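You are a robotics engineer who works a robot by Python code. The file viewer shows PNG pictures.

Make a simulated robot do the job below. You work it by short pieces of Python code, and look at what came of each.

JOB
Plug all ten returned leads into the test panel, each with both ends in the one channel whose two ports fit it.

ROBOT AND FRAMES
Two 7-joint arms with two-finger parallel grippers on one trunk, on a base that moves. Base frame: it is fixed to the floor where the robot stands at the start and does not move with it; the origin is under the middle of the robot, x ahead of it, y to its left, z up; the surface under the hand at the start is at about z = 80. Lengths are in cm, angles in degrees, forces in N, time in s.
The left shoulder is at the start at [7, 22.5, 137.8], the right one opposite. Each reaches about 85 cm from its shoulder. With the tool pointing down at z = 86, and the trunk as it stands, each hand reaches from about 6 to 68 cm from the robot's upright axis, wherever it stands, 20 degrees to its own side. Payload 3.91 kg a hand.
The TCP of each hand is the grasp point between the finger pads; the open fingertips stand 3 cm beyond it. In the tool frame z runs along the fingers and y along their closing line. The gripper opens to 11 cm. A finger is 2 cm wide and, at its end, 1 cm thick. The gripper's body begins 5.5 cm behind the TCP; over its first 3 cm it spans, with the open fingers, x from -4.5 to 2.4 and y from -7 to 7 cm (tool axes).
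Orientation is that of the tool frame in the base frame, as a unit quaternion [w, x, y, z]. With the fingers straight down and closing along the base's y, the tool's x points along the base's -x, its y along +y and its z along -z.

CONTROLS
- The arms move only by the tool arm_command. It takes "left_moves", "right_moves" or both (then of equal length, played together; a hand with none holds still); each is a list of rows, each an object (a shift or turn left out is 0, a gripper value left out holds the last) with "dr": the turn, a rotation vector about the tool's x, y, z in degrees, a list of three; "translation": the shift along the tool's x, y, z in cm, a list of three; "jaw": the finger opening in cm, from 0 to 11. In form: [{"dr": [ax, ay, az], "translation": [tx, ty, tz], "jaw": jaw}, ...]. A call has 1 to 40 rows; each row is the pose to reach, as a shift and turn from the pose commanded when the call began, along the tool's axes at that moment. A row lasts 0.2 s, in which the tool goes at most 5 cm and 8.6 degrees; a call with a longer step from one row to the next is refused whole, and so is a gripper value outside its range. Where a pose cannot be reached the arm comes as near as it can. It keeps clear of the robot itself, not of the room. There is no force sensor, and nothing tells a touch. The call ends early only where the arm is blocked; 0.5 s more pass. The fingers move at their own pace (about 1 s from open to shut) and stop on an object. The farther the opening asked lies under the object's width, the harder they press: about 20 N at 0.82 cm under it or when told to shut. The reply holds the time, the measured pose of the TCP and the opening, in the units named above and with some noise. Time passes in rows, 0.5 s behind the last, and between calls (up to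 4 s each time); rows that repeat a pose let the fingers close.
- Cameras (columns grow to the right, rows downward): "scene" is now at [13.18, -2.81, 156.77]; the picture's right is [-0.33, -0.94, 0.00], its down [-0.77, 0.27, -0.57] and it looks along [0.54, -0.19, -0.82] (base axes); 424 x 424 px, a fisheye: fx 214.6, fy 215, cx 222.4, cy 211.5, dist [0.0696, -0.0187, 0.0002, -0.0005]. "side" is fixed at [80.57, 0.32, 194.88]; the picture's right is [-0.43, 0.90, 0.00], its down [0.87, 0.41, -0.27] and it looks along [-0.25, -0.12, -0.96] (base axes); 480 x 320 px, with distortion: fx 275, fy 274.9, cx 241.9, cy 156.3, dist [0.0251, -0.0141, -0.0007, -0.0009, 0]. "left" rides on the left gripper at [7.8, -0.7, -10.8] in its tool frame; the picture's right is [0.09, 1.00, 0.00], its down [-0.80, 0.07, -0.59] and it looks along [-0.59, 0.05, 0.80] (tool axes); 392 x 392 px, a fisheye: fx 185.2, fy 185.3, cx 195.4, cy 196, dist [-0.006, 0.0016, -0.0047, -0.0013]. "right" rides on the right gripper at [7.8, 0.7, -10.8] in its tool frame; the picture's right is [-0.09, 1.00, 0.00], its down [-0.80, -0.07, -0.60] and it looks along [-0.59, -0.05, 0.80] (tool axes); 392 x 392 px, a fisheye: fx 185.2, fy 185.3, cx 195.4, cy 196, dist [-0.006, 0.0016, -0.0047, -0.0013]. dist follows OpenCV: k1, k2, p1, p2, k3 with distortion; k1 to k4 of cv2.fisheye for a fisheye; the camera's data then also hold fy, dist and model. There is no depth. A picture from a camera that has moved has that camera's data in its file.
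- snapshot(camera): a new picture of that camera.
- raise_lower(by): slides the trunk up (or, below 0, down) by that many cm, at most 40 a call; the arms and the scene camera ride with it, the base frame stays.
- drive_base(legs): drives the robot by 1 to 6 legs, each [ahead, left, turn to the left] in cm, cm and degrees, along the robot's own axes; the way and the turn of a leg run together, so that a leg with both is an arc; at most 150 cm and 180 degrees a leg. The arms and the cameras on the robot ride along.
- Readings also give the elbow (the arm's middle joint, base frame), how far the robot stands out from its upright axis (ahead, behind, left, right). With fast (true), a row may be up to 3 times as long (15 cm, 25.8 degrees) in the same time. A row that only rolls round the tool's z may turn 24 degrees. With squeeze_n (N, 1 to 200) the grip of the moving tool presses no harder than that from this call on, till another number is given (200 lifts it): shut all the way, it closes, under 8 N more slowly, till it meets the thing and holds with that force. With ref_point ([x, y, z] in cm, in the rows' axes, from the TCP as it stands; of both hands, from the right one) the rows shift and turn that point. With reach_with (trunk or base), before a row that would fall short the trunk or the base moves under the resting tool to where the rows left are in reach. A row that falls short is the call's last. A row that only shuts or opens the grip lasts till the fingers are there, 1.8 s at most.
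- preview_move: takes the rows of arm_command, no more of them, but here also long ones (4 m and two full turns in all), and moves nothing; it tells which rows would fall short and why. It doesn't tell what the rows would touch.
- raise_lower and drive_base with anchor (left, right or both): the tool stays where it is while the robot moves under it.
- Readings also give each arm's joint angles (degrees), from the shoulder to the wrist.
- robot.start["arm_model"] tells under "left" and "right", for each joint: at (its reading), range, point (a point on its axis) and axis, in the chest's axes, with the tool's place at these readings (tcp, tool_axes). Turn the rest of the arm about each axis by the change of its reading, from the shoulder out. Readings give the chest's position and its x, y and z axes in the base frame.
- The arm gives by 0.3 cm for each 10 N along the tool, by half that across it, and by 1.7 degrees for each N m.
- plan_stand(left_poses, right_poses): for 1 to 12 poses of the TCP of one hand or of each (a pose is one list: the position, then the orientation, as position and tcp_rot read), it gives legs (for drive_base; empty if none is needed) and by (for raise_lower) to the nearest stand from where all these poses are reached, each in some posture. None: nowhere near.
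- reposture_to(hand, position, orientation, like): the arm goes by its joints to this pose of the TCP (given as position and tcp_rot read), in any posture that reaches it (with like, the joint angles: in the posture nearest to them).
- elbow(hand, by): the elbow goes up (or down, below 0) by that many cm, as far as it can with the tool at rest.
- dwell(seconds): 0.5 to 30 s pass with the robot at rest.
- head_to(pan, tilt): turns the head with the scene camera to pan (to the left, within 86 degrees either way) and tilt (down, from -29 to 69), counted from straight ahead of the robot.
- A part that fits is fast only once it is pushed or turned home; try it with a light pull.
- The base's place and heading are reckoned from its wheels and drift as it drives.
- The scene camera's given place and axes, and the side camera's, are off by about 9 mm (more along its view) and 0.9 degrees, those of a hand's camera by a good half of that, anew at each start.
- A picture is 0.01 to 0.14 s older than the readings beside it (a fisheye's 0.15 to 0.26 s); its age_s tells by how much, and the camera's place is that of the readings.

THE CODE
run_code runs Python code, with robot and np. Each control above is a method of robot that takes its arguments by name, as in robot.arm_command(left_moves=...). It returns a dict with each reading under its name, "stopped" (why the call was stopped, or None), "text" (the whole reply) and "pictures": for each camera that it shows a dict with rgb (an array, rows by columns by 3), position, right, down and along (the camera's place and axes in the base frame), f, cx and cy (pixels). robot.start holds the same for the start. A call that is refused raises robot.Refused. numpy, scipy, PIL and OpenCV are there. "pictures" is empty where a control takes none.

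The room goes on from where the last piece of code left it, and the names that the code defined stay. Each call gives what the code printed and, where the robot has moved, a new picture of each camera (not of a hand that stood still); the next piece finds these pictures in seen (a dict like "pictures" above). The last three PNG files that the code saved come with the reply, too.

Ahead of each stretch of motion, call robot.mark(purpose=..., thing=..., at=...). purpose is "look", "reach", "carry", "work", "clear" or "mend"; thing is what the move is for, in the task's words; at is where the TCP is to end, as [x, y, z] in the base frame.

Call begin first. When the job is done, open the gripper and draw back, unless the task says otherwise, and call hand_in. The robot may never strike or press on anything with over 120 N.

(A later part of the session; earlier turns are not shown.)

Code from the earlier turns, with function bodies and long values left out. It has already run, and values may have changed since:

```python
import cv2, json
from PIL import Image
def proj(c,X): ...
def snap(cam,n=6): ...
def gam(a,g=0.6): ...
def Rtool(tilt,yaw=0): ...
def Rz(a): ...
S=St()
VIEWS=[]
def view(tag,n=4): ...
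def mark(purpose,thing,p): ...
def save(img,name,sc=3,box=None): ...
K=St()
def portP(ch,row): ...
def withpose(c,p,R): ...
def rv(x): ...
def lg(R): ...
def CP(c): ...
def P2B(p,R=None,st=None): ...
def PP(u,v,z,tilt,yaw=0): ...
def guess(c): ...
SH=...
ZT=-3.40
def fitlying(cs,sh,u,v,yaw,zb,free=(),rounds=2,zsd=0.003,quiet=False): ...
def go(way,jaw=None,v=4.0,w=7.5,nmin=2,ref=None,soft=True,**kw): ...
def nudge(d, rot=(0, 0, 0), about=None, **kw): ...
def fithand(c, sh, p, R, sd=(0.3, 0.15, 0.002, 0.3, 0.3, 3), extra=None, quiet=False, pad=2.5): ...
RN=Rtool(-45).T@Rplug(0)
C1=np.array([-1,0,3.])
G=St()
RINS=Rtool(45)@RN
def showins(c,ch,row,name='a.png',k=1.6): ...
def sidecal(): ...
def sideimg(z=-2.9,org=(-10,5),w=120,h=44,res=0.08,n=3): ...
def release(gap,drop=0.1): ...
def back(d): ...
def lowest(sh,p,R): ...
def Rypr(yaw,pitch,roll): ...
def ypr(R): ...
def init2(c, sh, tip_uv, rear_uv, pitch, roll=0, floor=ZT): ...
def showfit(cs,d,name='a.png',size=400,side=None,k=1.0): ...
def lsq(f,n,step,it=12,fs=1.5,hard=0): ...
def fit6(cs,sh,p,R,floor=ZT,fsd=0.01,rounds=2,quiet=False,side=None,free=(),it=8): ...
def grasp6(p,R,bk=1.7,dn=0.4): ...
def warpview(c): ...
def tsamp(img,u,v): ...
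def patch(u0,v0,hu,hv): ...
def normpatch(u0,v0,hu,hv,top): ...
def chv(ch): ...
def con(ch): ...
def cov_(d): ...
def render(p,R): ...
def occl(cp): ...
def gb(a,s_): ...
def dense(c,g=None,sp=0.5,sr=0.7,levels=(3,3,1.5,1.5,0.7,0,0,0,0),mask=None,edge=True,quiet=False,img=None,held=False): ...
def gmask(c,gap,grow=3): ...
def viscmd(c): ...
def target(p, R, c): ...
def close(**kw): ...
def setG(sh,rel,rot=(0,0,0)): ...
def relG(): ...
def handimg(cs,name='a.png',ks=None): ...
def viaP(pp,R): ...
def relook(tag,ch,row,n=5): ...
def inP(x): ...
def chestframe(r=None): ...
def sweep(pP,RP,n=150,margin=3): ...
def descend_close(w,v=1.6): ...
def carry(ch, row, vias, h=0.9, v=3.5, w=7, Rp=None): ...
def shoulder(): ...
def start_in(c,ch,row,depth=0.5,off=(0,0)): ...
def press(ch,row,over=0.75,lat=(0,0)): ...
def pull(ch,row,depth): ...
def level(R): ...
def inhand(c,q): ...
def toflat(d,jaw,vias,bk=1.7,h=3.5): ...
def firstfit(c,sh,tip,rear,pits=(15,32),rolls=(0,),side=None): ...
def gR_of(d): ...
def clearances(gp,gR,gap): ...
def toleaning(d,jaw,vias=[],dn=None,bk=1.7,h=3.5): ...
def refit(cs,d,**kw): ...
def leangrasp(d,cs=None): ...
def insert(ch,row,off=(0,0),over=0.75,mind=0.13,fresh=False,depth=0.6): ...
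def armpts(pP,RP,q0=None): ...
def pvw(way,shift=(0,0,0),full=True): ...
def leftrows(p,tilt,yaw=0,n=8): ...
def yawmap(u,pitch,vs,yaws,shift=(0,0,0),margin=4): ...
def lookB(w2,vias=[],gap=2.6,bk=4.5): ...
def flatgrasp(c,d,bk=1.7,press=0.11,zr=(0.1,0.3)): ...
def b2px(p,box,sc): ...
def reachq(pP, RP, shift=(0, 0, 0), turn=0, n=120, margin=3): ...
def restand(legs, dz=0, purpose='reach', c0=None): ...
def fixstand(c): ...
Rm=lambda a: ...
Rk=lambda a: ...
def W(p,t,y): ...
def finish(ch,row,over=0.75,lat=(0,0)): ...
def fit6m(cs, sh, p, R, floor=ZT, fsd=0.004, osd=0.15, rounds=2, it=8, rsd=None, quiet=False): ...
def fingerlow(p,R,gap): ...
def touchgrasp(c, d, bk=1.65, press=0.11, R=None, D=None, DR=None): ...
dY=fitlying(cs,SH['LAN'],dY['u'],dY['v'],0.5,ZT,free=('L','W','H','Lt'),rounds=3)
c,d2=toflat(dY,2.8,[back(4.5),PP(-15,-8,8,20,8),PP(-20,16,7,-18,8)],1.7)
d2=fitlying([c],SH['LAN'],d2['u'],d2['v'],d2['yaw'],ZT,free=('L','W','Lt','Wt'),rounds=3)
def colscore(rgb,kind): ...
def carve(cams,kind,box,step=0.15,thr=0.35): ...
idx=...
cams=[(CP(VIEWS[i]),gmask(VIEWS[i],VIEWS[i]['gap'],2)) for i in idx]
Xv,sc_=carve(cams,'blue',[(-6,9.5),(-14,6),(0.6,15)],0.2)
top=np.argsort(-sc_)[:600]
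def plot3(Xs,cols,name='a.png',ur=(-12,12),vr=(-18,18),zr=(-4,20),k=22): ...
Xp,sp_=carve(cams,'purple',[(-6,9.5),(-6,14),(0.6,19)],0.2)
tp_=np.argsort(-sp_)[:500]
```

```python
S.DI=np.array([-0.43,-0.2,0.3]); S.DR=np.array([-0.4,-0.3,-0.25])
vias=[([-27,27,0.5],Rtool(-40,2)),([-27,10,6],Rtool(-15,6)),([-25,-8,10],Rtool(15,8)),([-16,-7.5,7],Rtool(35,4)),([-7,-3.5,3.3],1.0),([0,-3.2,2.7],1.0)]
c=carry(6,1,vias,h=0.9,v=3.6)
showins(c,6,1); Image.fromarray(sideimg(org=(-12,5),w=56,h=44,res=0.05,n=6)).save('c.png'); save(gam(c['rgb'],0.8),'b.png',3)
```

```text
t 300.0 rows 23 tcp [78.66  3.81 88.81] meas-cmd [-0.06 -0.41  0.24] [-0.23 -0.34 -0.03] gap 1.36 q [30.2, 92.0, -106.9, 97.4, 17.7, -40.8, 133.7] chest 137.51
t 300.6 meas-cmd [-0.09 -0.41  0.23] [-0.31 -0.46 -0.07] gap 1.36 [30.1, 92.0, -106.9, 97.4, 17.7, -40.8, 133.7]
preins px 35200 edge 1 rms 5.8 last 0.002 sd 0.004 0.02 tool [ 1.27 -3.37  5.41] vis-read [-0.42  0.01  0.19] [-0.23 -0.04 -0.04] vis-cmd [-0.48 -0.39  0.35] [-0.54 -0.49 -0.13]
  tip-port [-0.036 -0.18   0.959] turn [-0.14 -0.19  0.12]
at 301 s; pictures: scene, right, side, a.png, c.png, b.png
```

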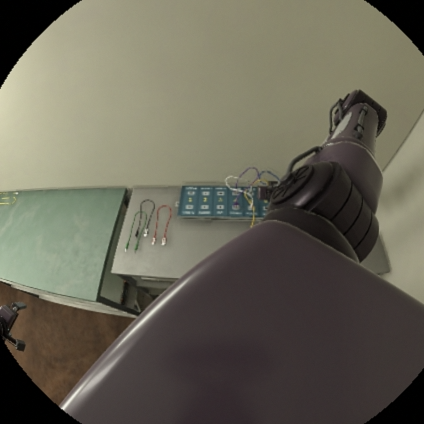

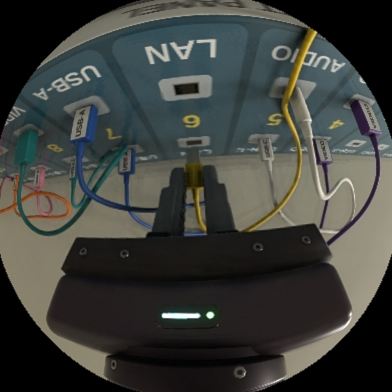

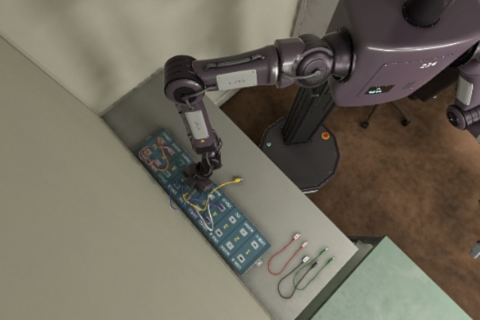

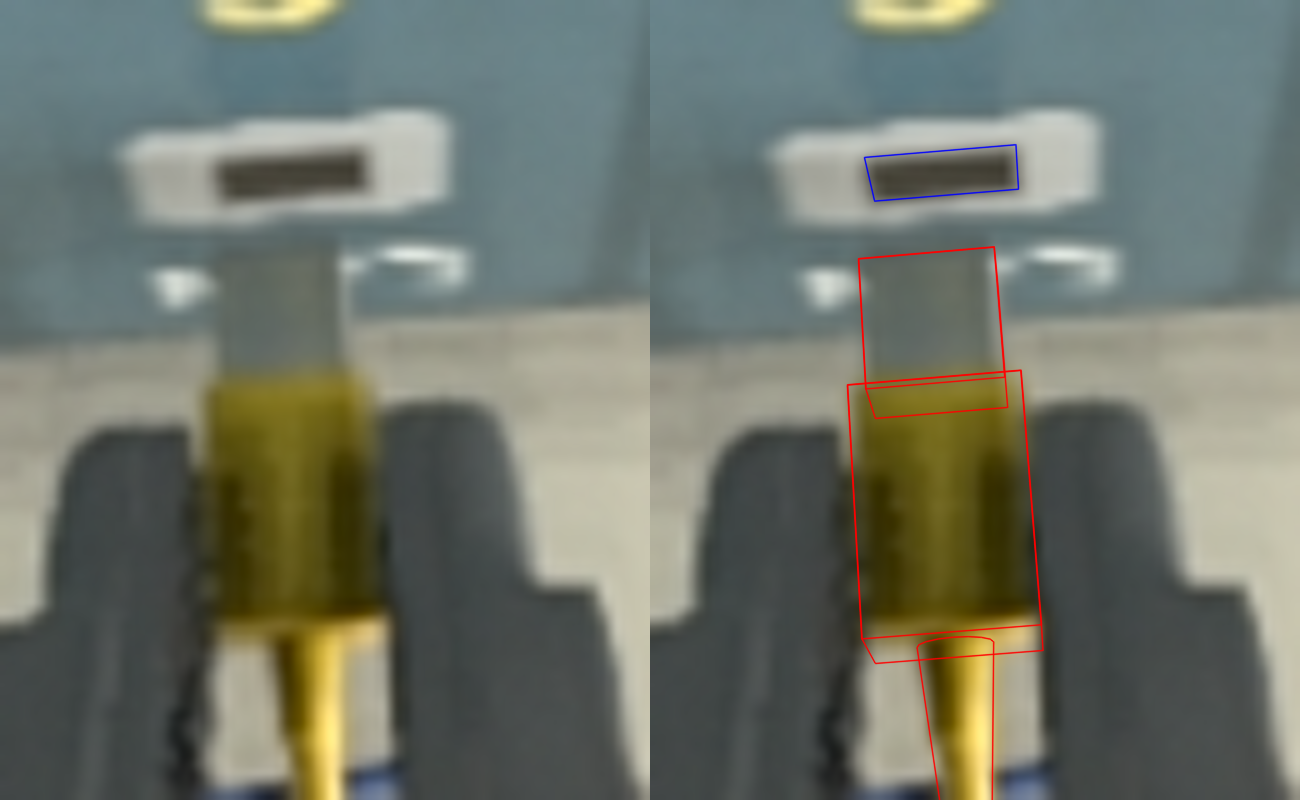

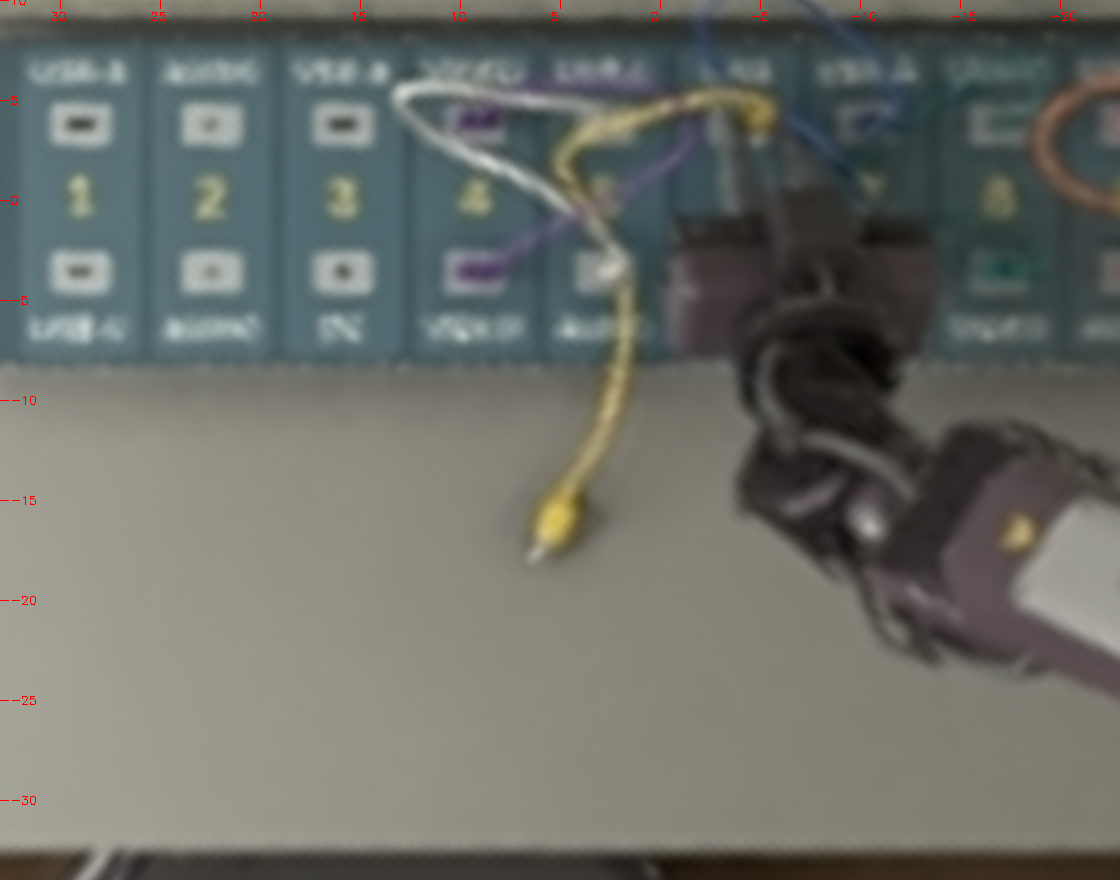

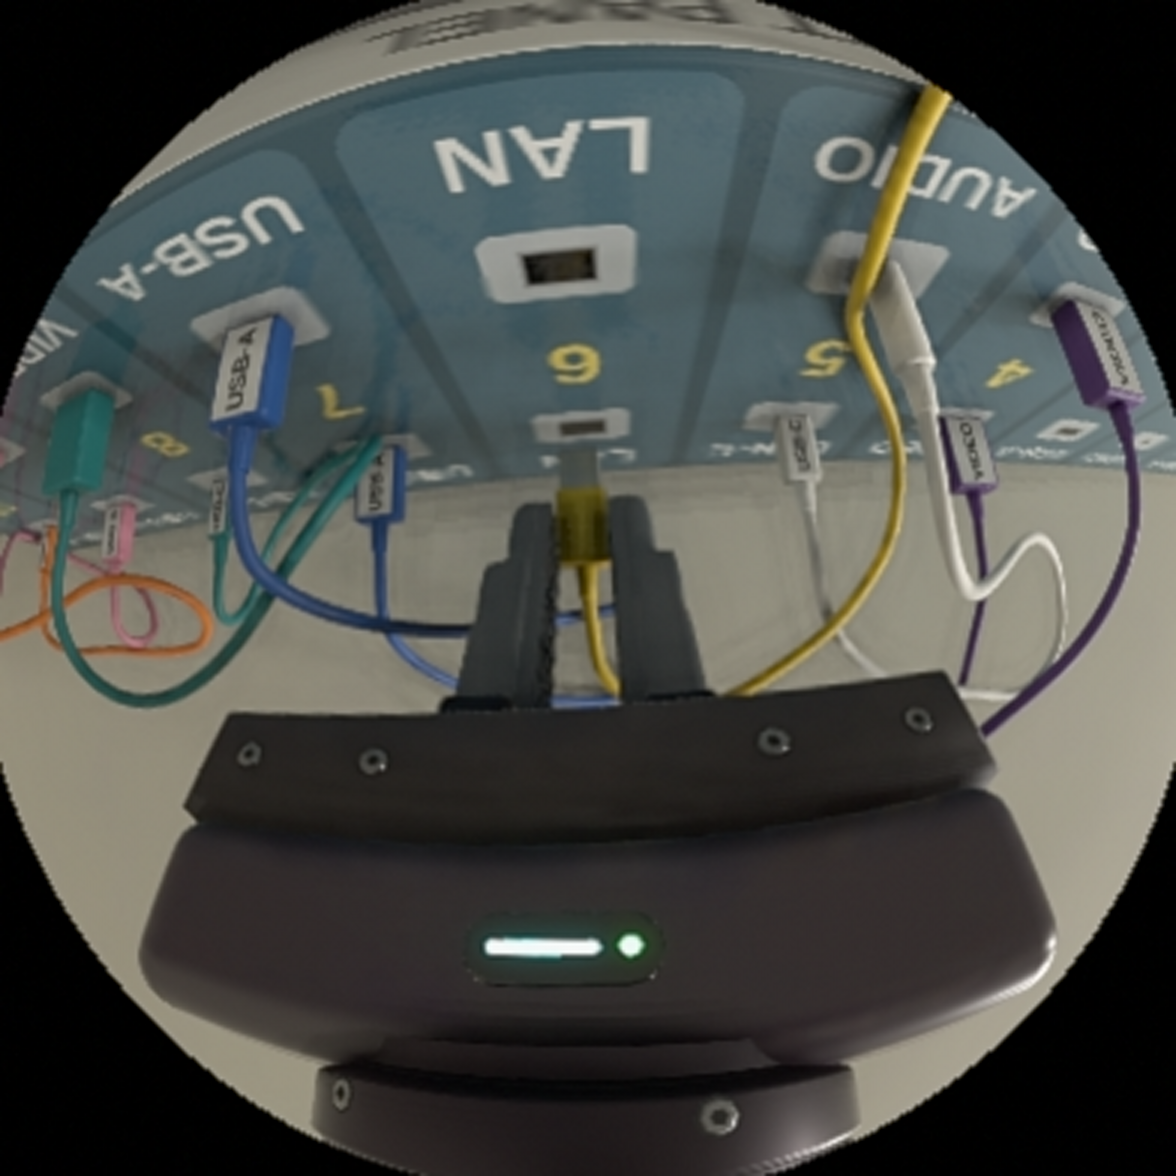

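```python
setG(SH['LAN'],[1.87,0.005,0.528],(0,0.3,0))
print(insert(6,1,mind=0.12))
```

```text
t 302.1 rows 7 tcp [78.72  4.03 87.44] meas-cmd [-0.05 -0.39  0.38] [-0.19 -0.23 -0.18] gap 1.36 q [29.6, 89.3, -107.0, 94.5, 17.6, -40.5, 135.2] chest 137.58
in px 35119 edge 0 rms 5.5 last 0.001 sd 0.004 0.02 tool [ 1.39 -3.18  4.03] vis-read [-0.39 -0.02  0.15] [-0.16 -0.1  -0.04] vis-cmd [-0.4  -0.4   0.48] [-0.41 -0.46 -0.23]
  tip-port [ 0.076  0.02  -0.471] turn [ 0.14  0.02 -0.1 ]
t 303.7 rows 5 tcp [78.79  4.21 86.65] meas-cmd [-0.06 -0.21  0.92] [-0.53 -1.55 -0.63] gap 1.36 q [29.2, 87.3, -106.9, 92.4, 17.3, -41.1, 136.2] chest 137.52
home px 33895 edge 1 rms 5.8 last 0.006 sd 0.004 0.03 tool [ 1.35 -3.14  3.31] vis-read [-0.46 -0.07  0.15] [-0.21 -0.05 -0.09] vis-cmd [-0.52 -0.36  1.09] [-0.72 -1.58 -0.71]
  tip-port [ 0.068  0.02  -1.169] turn [-0.17 -0.4  -0.58]
t 305.3 rows 3 tcp [78.74  4.05 86.69] meas-cmd [-0.03 -0.37  0.03] [-0.13  0.04 -0.13] gap 1.36 q [29.1, 88.4, -106.8, 93.6, 17.4, -40.3, 135.7] chest 137.42
pull px 34594 edge 1 rms 5.5 last 0.003 sd 0.004 0.02 tool [ 1.4  -3.18  3.35] vis-read [-0.41 -0.    0.14] [-0.25 -0.24 -0.1 ] vis-cmd [-0.4  -0.4   0.21] [-0.4  -0.2  -0.27]
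  tip-port [ 0.061  0.023 -1.155] turn [ 0.14  0.29 -0.15]
depth 1.169 -> 1.155
True
at 305 s; pictures: scene, right, side, a.png
```

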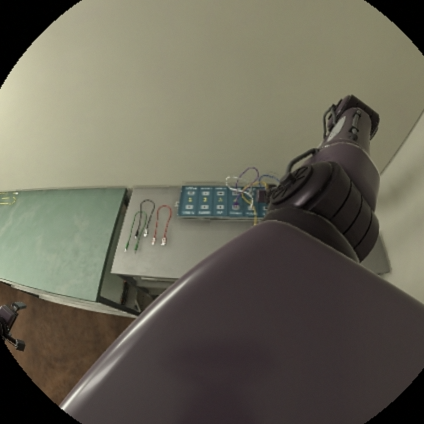

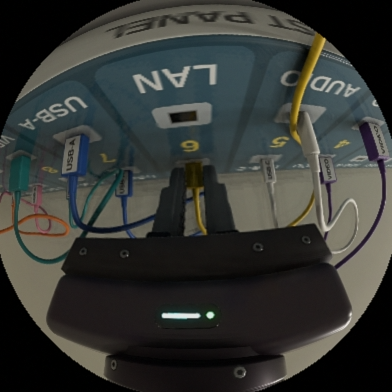

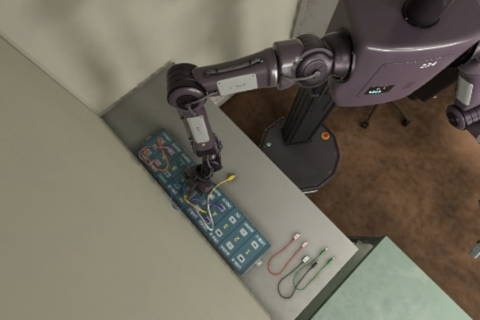

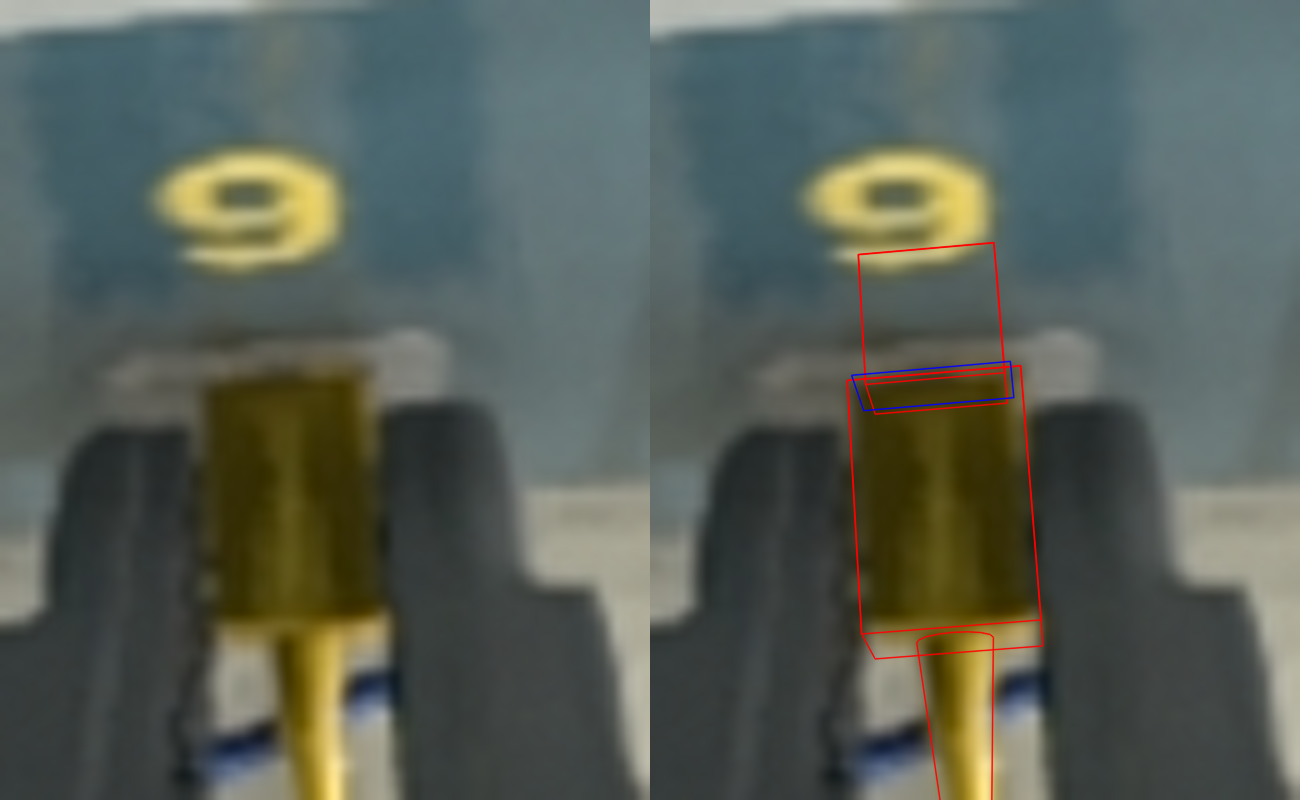

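```python
cB1=lookB(PP(-12,0,9,8,-8),gap=2.6)
```

```text
t 306.4 rows 2 tcp [78.75  4.1  86.69] meas-cmd [-0.02 -0.32  0.13] [-0.1  -0.36 -0.04] gap 2.53 q [28.9, 88.0, -106.9, 93.3, 18.0, -40.7, 135.5] chest 137.45
t 308.6 rows 10 tcp [64.9   7.13 92.63] meas-cmd [-0.09 -0.15  0.12] [-0.3  -0.45  0.08] gap 2.53 q [40.2, 106.0, -97.3, 117.7, -30.7, -19.0, 158.2] chest 137.73
B px 12667 edge 0 rms 5.3 last 0.0 sd 0.017 0.05 tool [-12.16  -0.32   9.34] vis-read [-0.13 -0.14  0.24] [-0.12 -1.4  -0.04] vis-cmd [-0.16 -0.32  0.34] [-0.44 -1.86 -0.02]
at 309 s; pictures: scene, right, side, b.png, c.png
```

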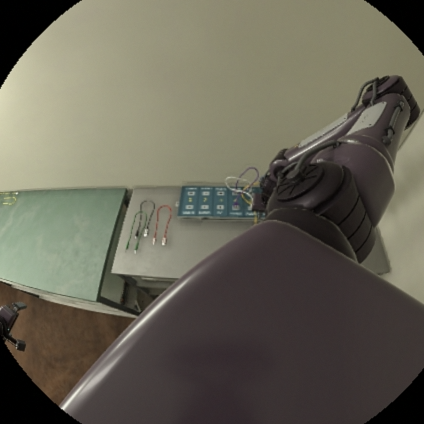

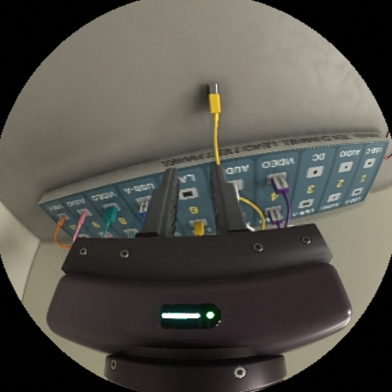

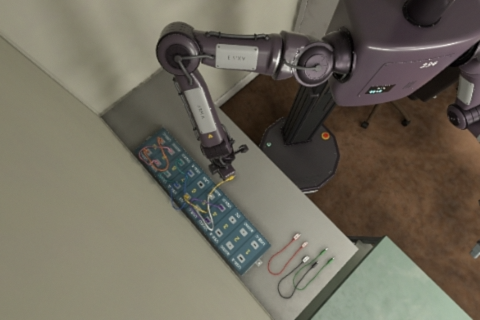

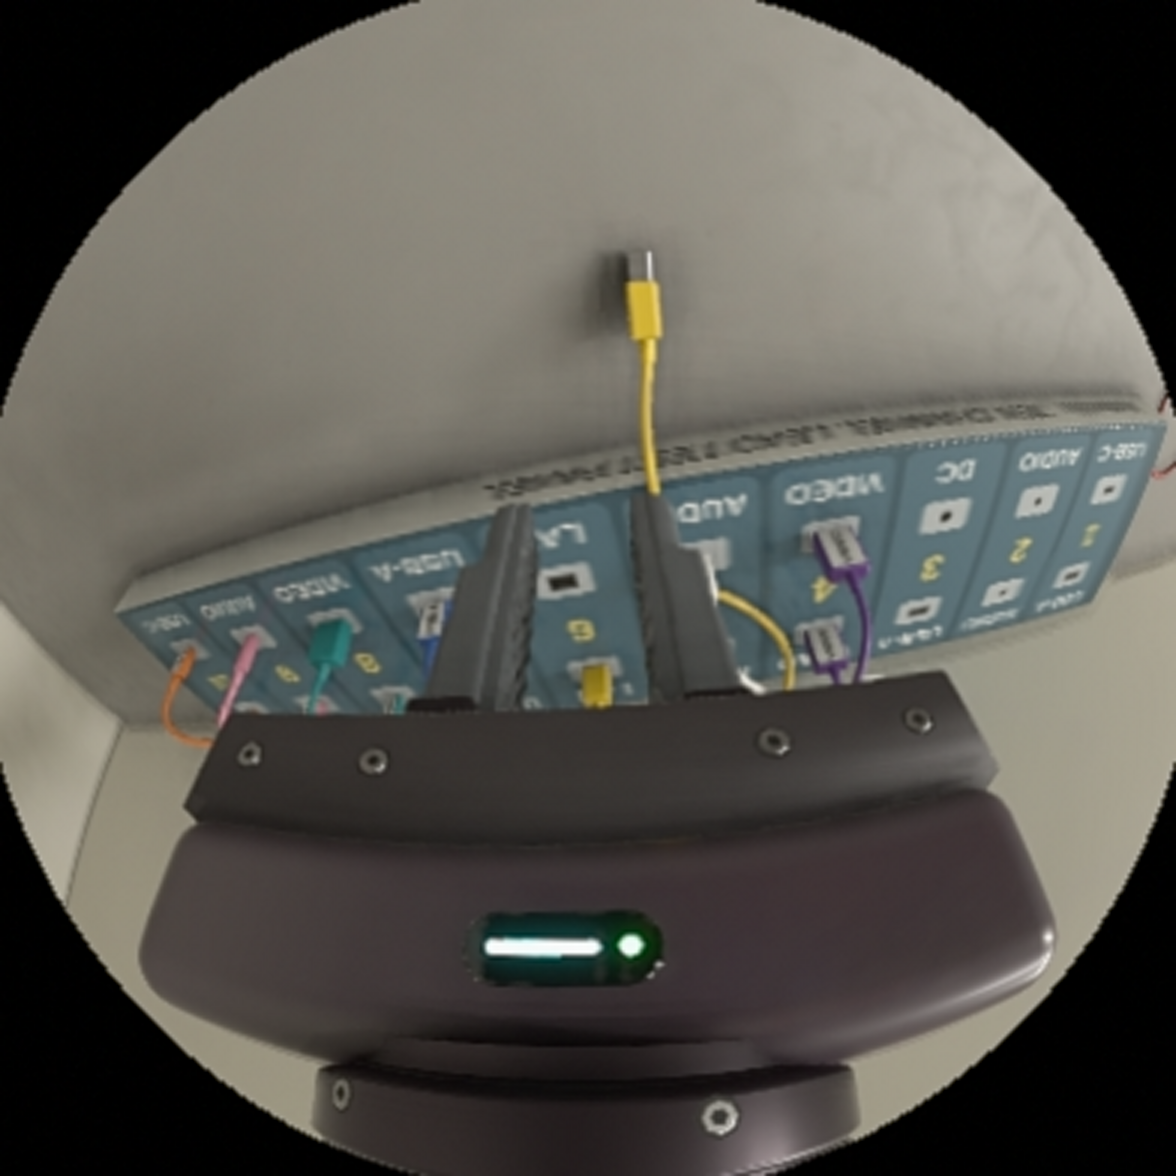

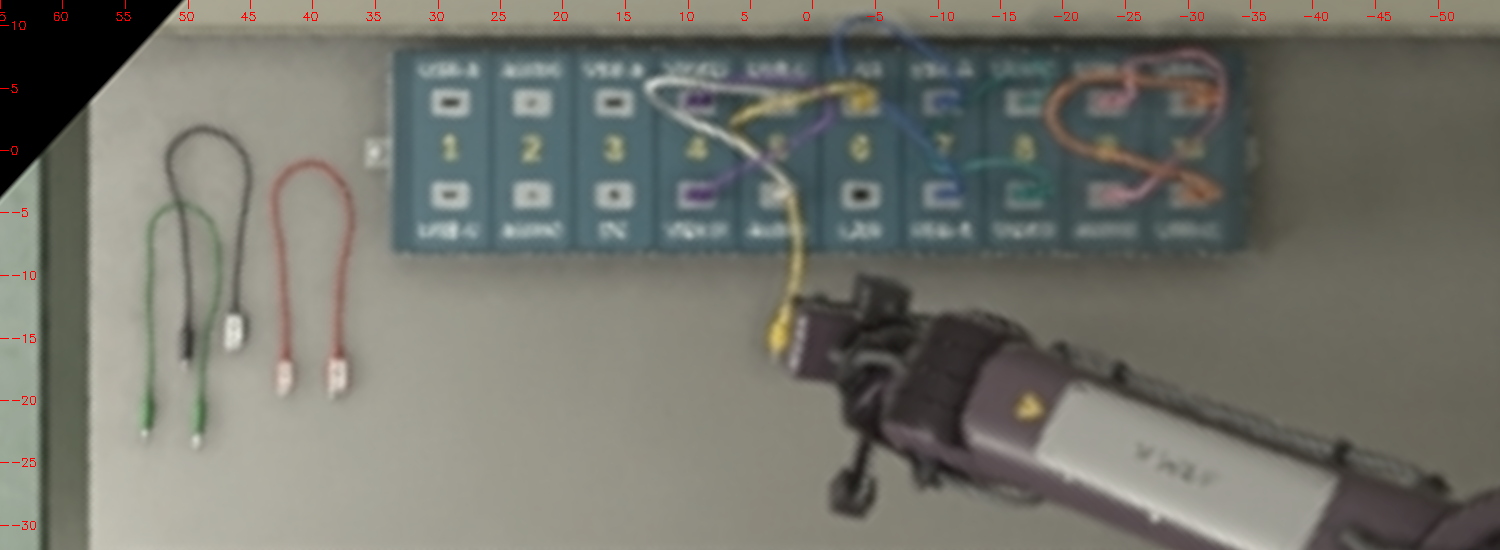

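```python
spic=withpose(snap('side',10),*K.side)
rs=[]
for ro in (0,45,70,90,110):
    p,R,k=init2(cB1,SH['LAN'],(640/3,250/3),(648/3,338/3),20,ro); a=fit6([cB1],SH['LAN'],p,R,fsd=0.004); rs.append(a); print('   ',ro,round(a['rms'],4))
d=min(rs,key=lambda a:a['rms']); showfit([cB1],d,size=600,side=spic)
```

```text
shoulder [-15.674   3.056  -2.748] ypr [-8.8  8.9  7.2] lowest 0.001 rms 1.465 sd [0.   0.01 0.01 0.37 0.53 0.17] 1 {}
    0 0.7925
shoulder [-15.587   3.306  -2.714] ypr [-13.6   7.5  13.5] lowest -0.002 rms 1.409 sd [0.01 0.01 0.01 0.35 0.68 0.31] 1 {}
    45 0.8133
shoulder [-15.738   2.878  -2.492] ypr [-6.1 14.4 82.6] lowest -0.002 rms 0.937 sd [0.01 0.   0.01 0.13 0.07 0.59] 1 {}
    70 0.4562
shoulder [-15.704   2.911  -2.44 ] ypr [-7.2 17.3 82.6] lowest -0.000 rms 1.308 sd [0.01 0.   0.02 0.12 0.07 0.94] 1 {}
    90 0.6019
shoulder [-15.684   3.098  -2.558] ypr [-9.8 10.  99.9] lowest -0.001 rms 1.359 sd [0.01 0.   0.01 0.2  0.14 0.34] 1 {}
    110 0.7435
at 309 s; pictures: a.png
```

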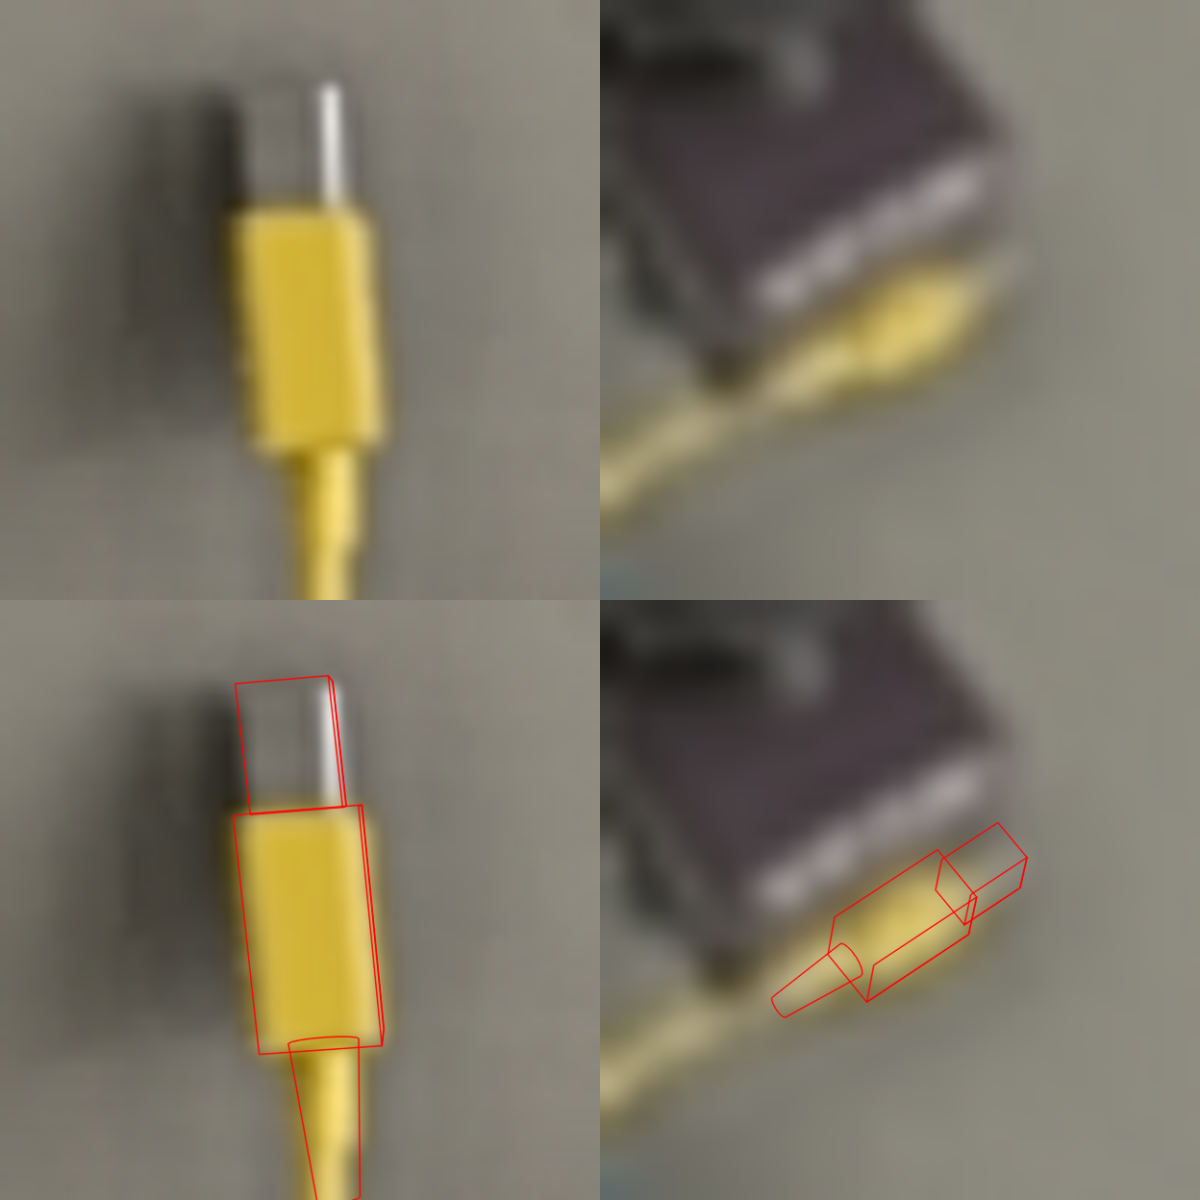

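```python
SH['LANs']=dict(SH['LAN'],W=1.08,H=1.45,Wt=0.8,Ht=1.17)
d=fit6([cB1],SH['LANs'],np.array([-15.72,2.95,-2.47]),Rypr(-7,17,0),fsd=0.004,rsd=0.01)
Rg=d['R']@rv([0,-5,0]); gp,gR=grasp6(d['p'],Rg,1.6,0.75); clearances(gp,gR,2.4)
print((np.array([[x,y,z] for x in(-4.5,2.4) for y in(-7,7) for z in(-5.5,-8.5)])@gR.T+gp).round(1))
Gp=gR.T@(d['p']-gp); GR=gR.T@d['R']; iR=Rz(90)@RINS@GR.T; ip=portP(6,0)+[0,0,1.2]-iR@Gp
print('tool z',iR[:,2].round(2),'tcp',ip.round(2),'camera',(ip+iR@[7.8,0.7,-10.8]).round(1)); print((np.array([[x,y,z] for x in(-4.5,2.4) for y in(-7,7) for z in(-5.5,-8.5)])@iR.T+ip).round(1))
Rk=lambda a:rv(a*lg(iR@gR.T))@gR
print(pvw([P2B(gp+[0,0,3.5],gR),P2B(gp,gR),P2B(gp+[0,0,5],Rk(0.15)),P2B([-10,-3,11],Rk(0.7)),P2B(ip+[0,0,5],iR),P2B(ip,iR)]),reachq(ip,iR))
```

```text
shoulder [-15.749   2.824  -2.559] ypr [-4.9 12.9  0.5] lowest -0.000 rms 1.146 sd [0.01 0.   0.02 0.01 0.92 0.12] 1 {}
fingers over bench 0.30 body lowest 1.5 over panel 1.5 wrist [-2.  2. 15.]
[[ -6.8  -5.    1.6]
 [ -5.   -5.1   4. ]
 [ -5.6   9.    1.5]
 [ -3.8   8.8   3.9]
 [-12.3  -4.4   5.8]
 [-10.5  -4.6   8.2]
 [-11.    9.5   5.7]
 [ -9.2   9.4   8.1]]
tool z [ 0.    0.64 -0.77] tcp [-3.6  -5.01  4.38] camera [ -4.3 -17.9   7.6]
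[[  3.4  -5.1  11.5]
 [  3.4  -7.   13.8]
 [-10.6  -5.1  11.5]
 [-10.6  -7.   13.8]
 [  3.4 -10.4   7.1]
 [  3.4 -12.3   9.4]
 [-10.6 -10.4   7.1]
 [-10.6 -12.3   9.4]]
every row is in reach (43, [-23, 86, -67, 67, 41, 37, 75])
at 309 s; pictures: scene, side
```

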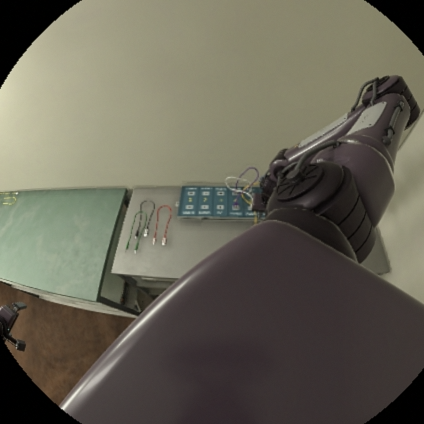

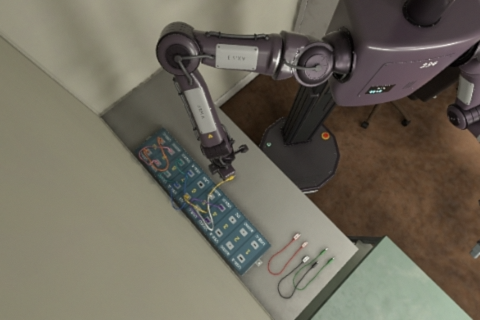

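```python
S.DP=np.array([-0.25,-0.2,0.28]); dd=dict(d); dd['R']=Rypr(-6,12,0)
c=toleaning(dd,2.5,dn=0.8,bk=1.6)
rs=[fit6m([c,cB1],SH['LANs'],d['p']+[0,0,0.02*(pt-13)],Rypr(-6,pt,0),osd=0.04,rsd=0.01,rounds=3) for pt in (12,18,24)]
d=min(rs,key=lambda a:a['rms']); showfit([c,cB1],d,size=500)
```

```text
fingers over bench 0.39 body lowest 2.2 over panel 2.2 wrist [-3.  1. 16.]
t 310.7 rows 9 tcp [63.4   9.84 86.91] meas-cmd [ 0.1  -0.29  0.2 ] [-0.26 -0.34 -0.08] gap 2.53 q [40.4, 81.2, -93.6, 78.8, -54.3, 30.4, 146.2] chest 137.73
prepick px 5745 edge 13 rms 4.4 last 0.0 sd 0.023 0.03 tool [-13.97   2.63   3.48] vis-read [-0.39  0.08  0.18] [ 0.01 -0.01  0.1 ] vis-cmd [-0.26 -0.2   0.28] [-0.24 -0.33  0.03]
shoulder [-15.736   2.812  -2.531] ypr [-6.2 14.6 -0.1] rms 0.5548 sd [0.   0.   0.01 0.01 0.18 0.07] offs [[0.02, 0.05, -0.07]]
shoulder [-15.735   2.812  -2.53 ] ypr [-6.2 14.7 -0.1] rms 0.5535 sd [0.   0.   0.01 0.01 0.18 0.07] offs [[0.02, 0.05, -0.07]]
shoulder [-15.734   2.812  -2.529] ypr [-6.2 14.7 -0.1] rms 0.5543 sd [0.   0.   0.01 0.01 0.18 0.07] offs [[0.02, 0.05, -0.08]]
at 311 s; pictures: scene, right, side, a.png
```

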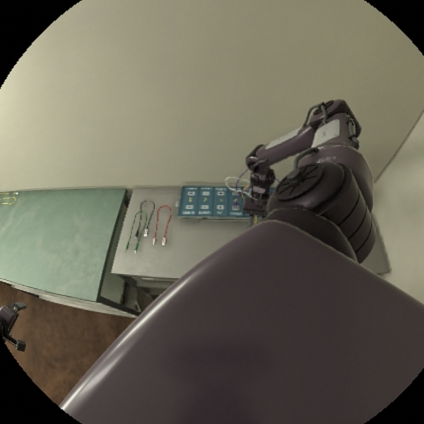

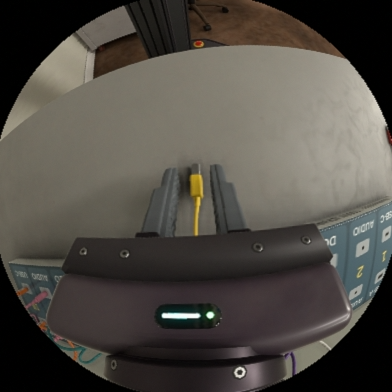

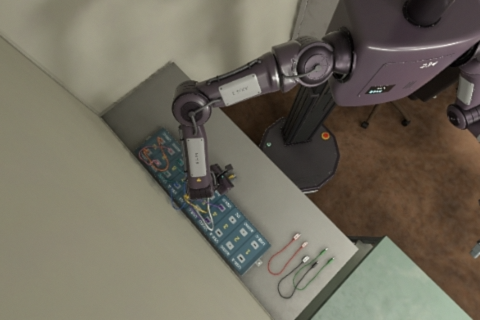

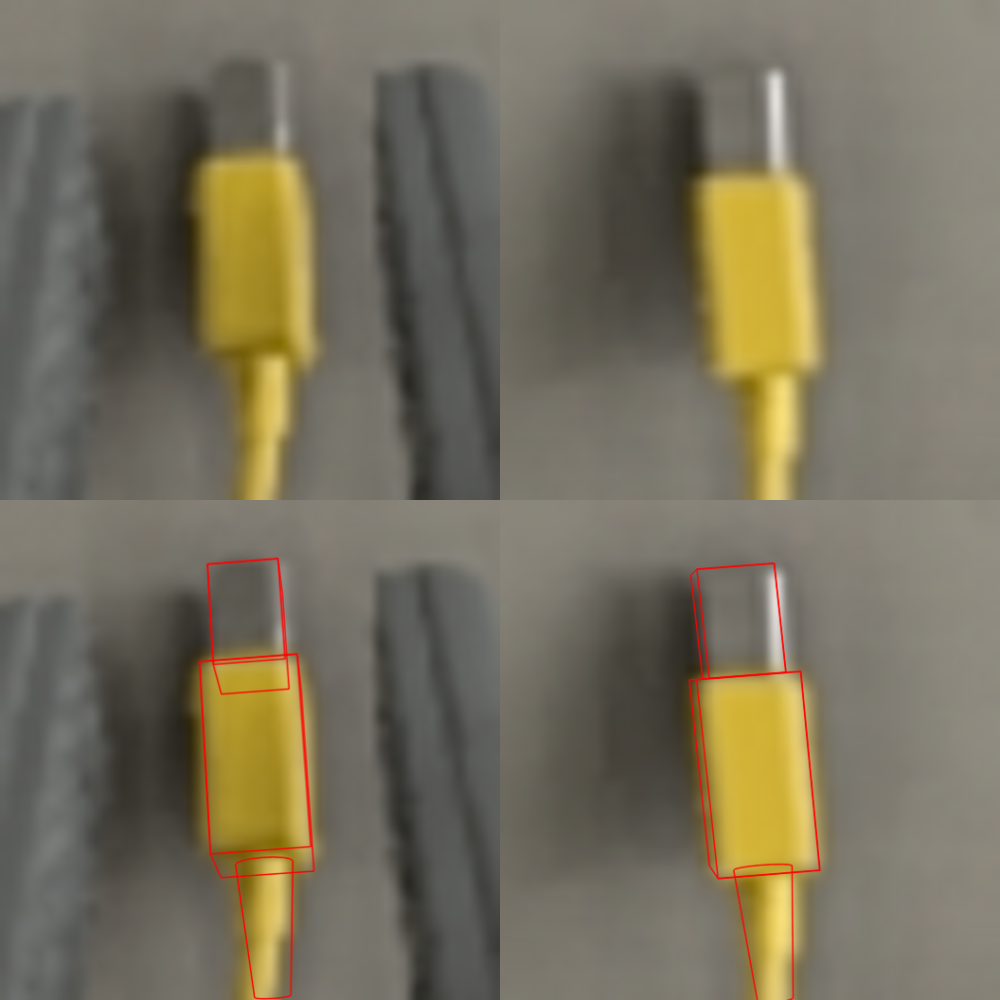

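```python
rs=[fit6m([c,cB1],SH['LANs'],d['p']+[0,0,0.007*abs(ro)],Rypr(-6.2,15,ro),osd=0.04,rounds=3) for ro in (-4,-8,-14)]
d=min(rs,key=lambda a:a['rms']); showfit([c,cB1],d,size=500)
```

```text
shoulder [-15.731   2.834  -2.503] ypr [-6.8 14.5 -4.9] rms 0.4999 sd [0.01 0.   0.01 0.22 0.39 0.07] offs [[0.02, 0.07, -0.02]]
shoulder [-15.729   2.843  -2.49 ] ypr [-7.  14.6 -7. ] rms 0.5096 sd [0.   0.   0.01 0.14 0.18 0.07] offs [[0.02, 0.08, -0.04]]
shoulder [-15.728   2.843  -2.489] ypr [-6.9 14.7 -7.1] rms 0.5097 sd [0.   0.   0.01 0.14 0.18 0.07] offs [[0.02, 0.08, -0.06]]
at 311 s; pictures: a.png
```

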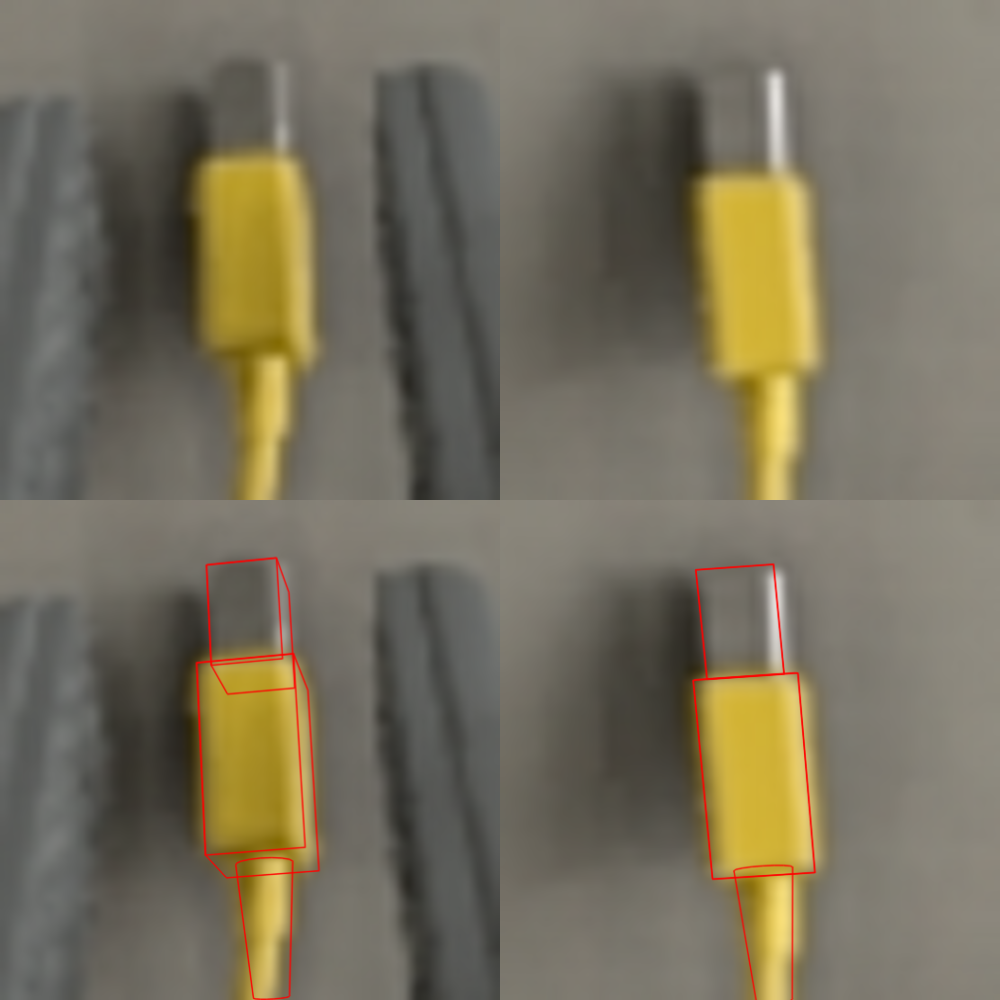

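```python
def leangrasp(d,Rg=None,dn=None,bk=None):
    gp,gR=grasp6(d['p'],gR_of(d) if Rg is None else Rg,bk or S.bk,dn or S.dn); w=P2B(gp-S.DP,rv(-S.DRP)@gR); mark('reach',S.thing,w[0]); descend_close(w)
    cg=view('grip',6); dense(cg,guess(cg),sr=0.5); G.sh=d['sh']; p,R=inhand(cg,d)
    rel=RN.T@(p-C1); e=lg(RN.T@R); setG(d['sh'],[rel[0],0.005,rel[2]],(0,e[1],0))
    G.p,G.R=fithand(cg,G.sh,G.p,G.R,sd=(0.3,0.02,0.002,0.01,0.01,0.2)); print(relG()); handimg([cg]); return cg
d['R']=Rypr(-6.9,14.8,-6); d['p'][2]+=ZT-lowest(d['sh'],d['p'],d['R']); S.DP=np.array([-0.26,-0.2,0.3]); S.DRP=np.array([-0.24,-0.25,0])
cg=leangrasp(d,Rypr(-6.9,12,-6),0.8,1.68)
```

```text
t 312.8 rows 6 tcp [64.19  9.65 83.41] meas-cmd [ 0.09 -0.15  0.07] [-0.41  0.05 -0.01] gap 0.99 q [35.9, 76.7, -94.5, 70.6, -46.2, 36.5, 142.3] chest 137.73
grip px 6387 edge 12 rms 4.4 last 0.0 sd 0.023 0.03 tool [-13.18   2.27   0.04] vis-read [-0.42 -0.    0.14] [-0.04  0.04  0.17] vis-cmd [-0.27 -0.24  0.22] [-0.44  0.08  0.12]
rel C1 [ 1.644 -0.062  0.858] tip [ 2.842 -0.059  0.793] [-0.2  3.1  0.2]
in hand: change [-0.011  0.011 -0.001  0.004 -0.    -0.264] rms 0.91 shoulder in tool [ 0.761 -0.016  3.548]
(array([1.633, 0.016, 0.857]), array([-0. ,  3.1, -0.3]))
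at 313 s; pictures: scene, right, side, a.png
```

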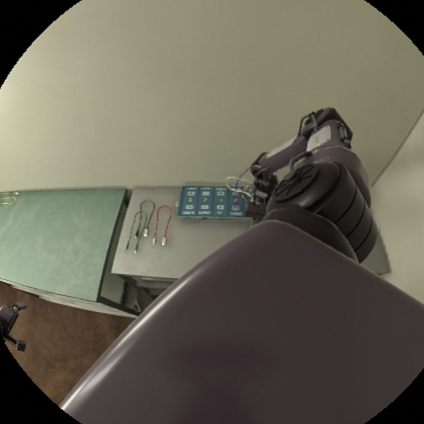

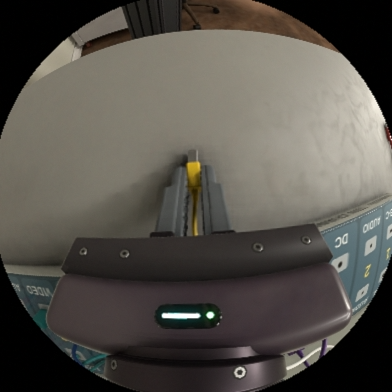

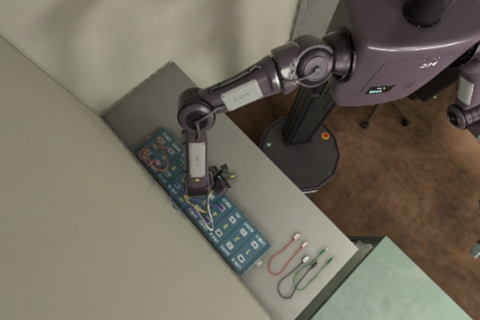

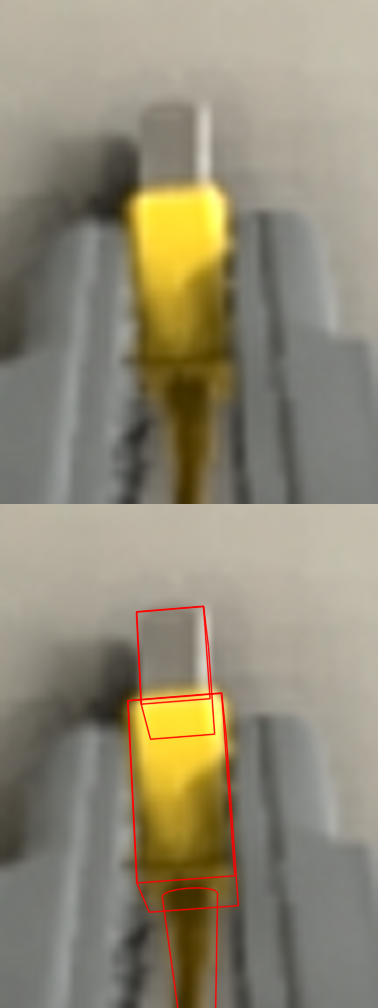

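```python
RINS0=RINS.copy(); S.yaw=0
def press(ch,row,over=0.75,lat=(0,0)):
    dz=G.sh['Lt']+over-S.depthcmd; S.depthcmd+=dz; Y=Rz(S.yaw)
    go([nudge(Y@[0.03,0,0]+[lat[0],lat[1],-dz],Y@[0,0.7,0],about=G.p+G.R[:,0]*0.5)],v=0.45); return relook('home',ch,row)
def pull(ch,row,depth):
    dz=S.depthcmd-depth+0.17; S.depthcmd-=dz; Y=Rz(S.yaw)
    go([nudge(Y@[-0.03,0,0]+[0,0,dz],Y@[0,-0.7,0],about=G.p+G.R[:,0]*0.5)],v=0.8); return relook('pull',ch,row)
def setyaw(y):
    global RINS
    S.yaw=y; RINS=Rz(y)@RINS0
SH['LANs']['L']=2.05; SH['LAN']['L']=2.05
setG(SH['LANs'],[1.69,0.005,0.857],(0,3.1,0)); setyaw(90)
S.DI=np.array([-0.4,-0.25,0.3]); S.DR=np.array([-0.3,-0.3,-0.2])
c=carry(6,0,[(shoulder()+[0,0,3.6],0.1),([-12,0,6.5],0.55),([-6,-3,7],0.93),([-3.8,-3.2,5],1.0)],h=0.9)
showins(c,6,0); save(gam(c['rgb'],0.8),'b.png',3); dense(c,guess(c),held=True,img='c.png')
```

```text
t 317.6 rows 19 tcp [73.84  2.36 88.7 ] meas-cmd [ 0.09 -0.14  0.18] [-0.41 -0.39 -0.3 ] gap 0.99 q [31.5, 84.0, -131.7, 63.1, 56.4, 32.7, 85.9] chest 137.95
t 318.1 meas-cmd [ 0.11 -0.13  0.17] [-0.41 -0.39 -0.3 ] gap 0.99 [31.5, 84.0, -131.7, 63.0, 56.3, 32.7, 85.9]
preins px 26885 edge 20 rms 4.4 last 0.063 sd 0.016 0.05 tool [-3.44 -4.98  5.27] vis-read [-0.26 -0.11  0.12] [0.03 0.08 0.08] vis-cmd [-0.24 -0.25  0.26] [-0.39 -0.35 -0.24]
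  tip-port [0.167 0.011 0.859] turn [-0.09 -0.05 -0.04]
preins px 26885 edge 20 rms 4.4 last 0.063 sd 0.016 0.05 tool [-3.44 -4.98  5.27] vis-read [-0.26 -0.11  0.12] [0.03 0.08 0.08] vis-cmd [-0.24 -0.25  0.26] [-0.39 -0.35 -0.24]
at 318 s; pictures: scene, right, side, a.png, b.png, c.png
```

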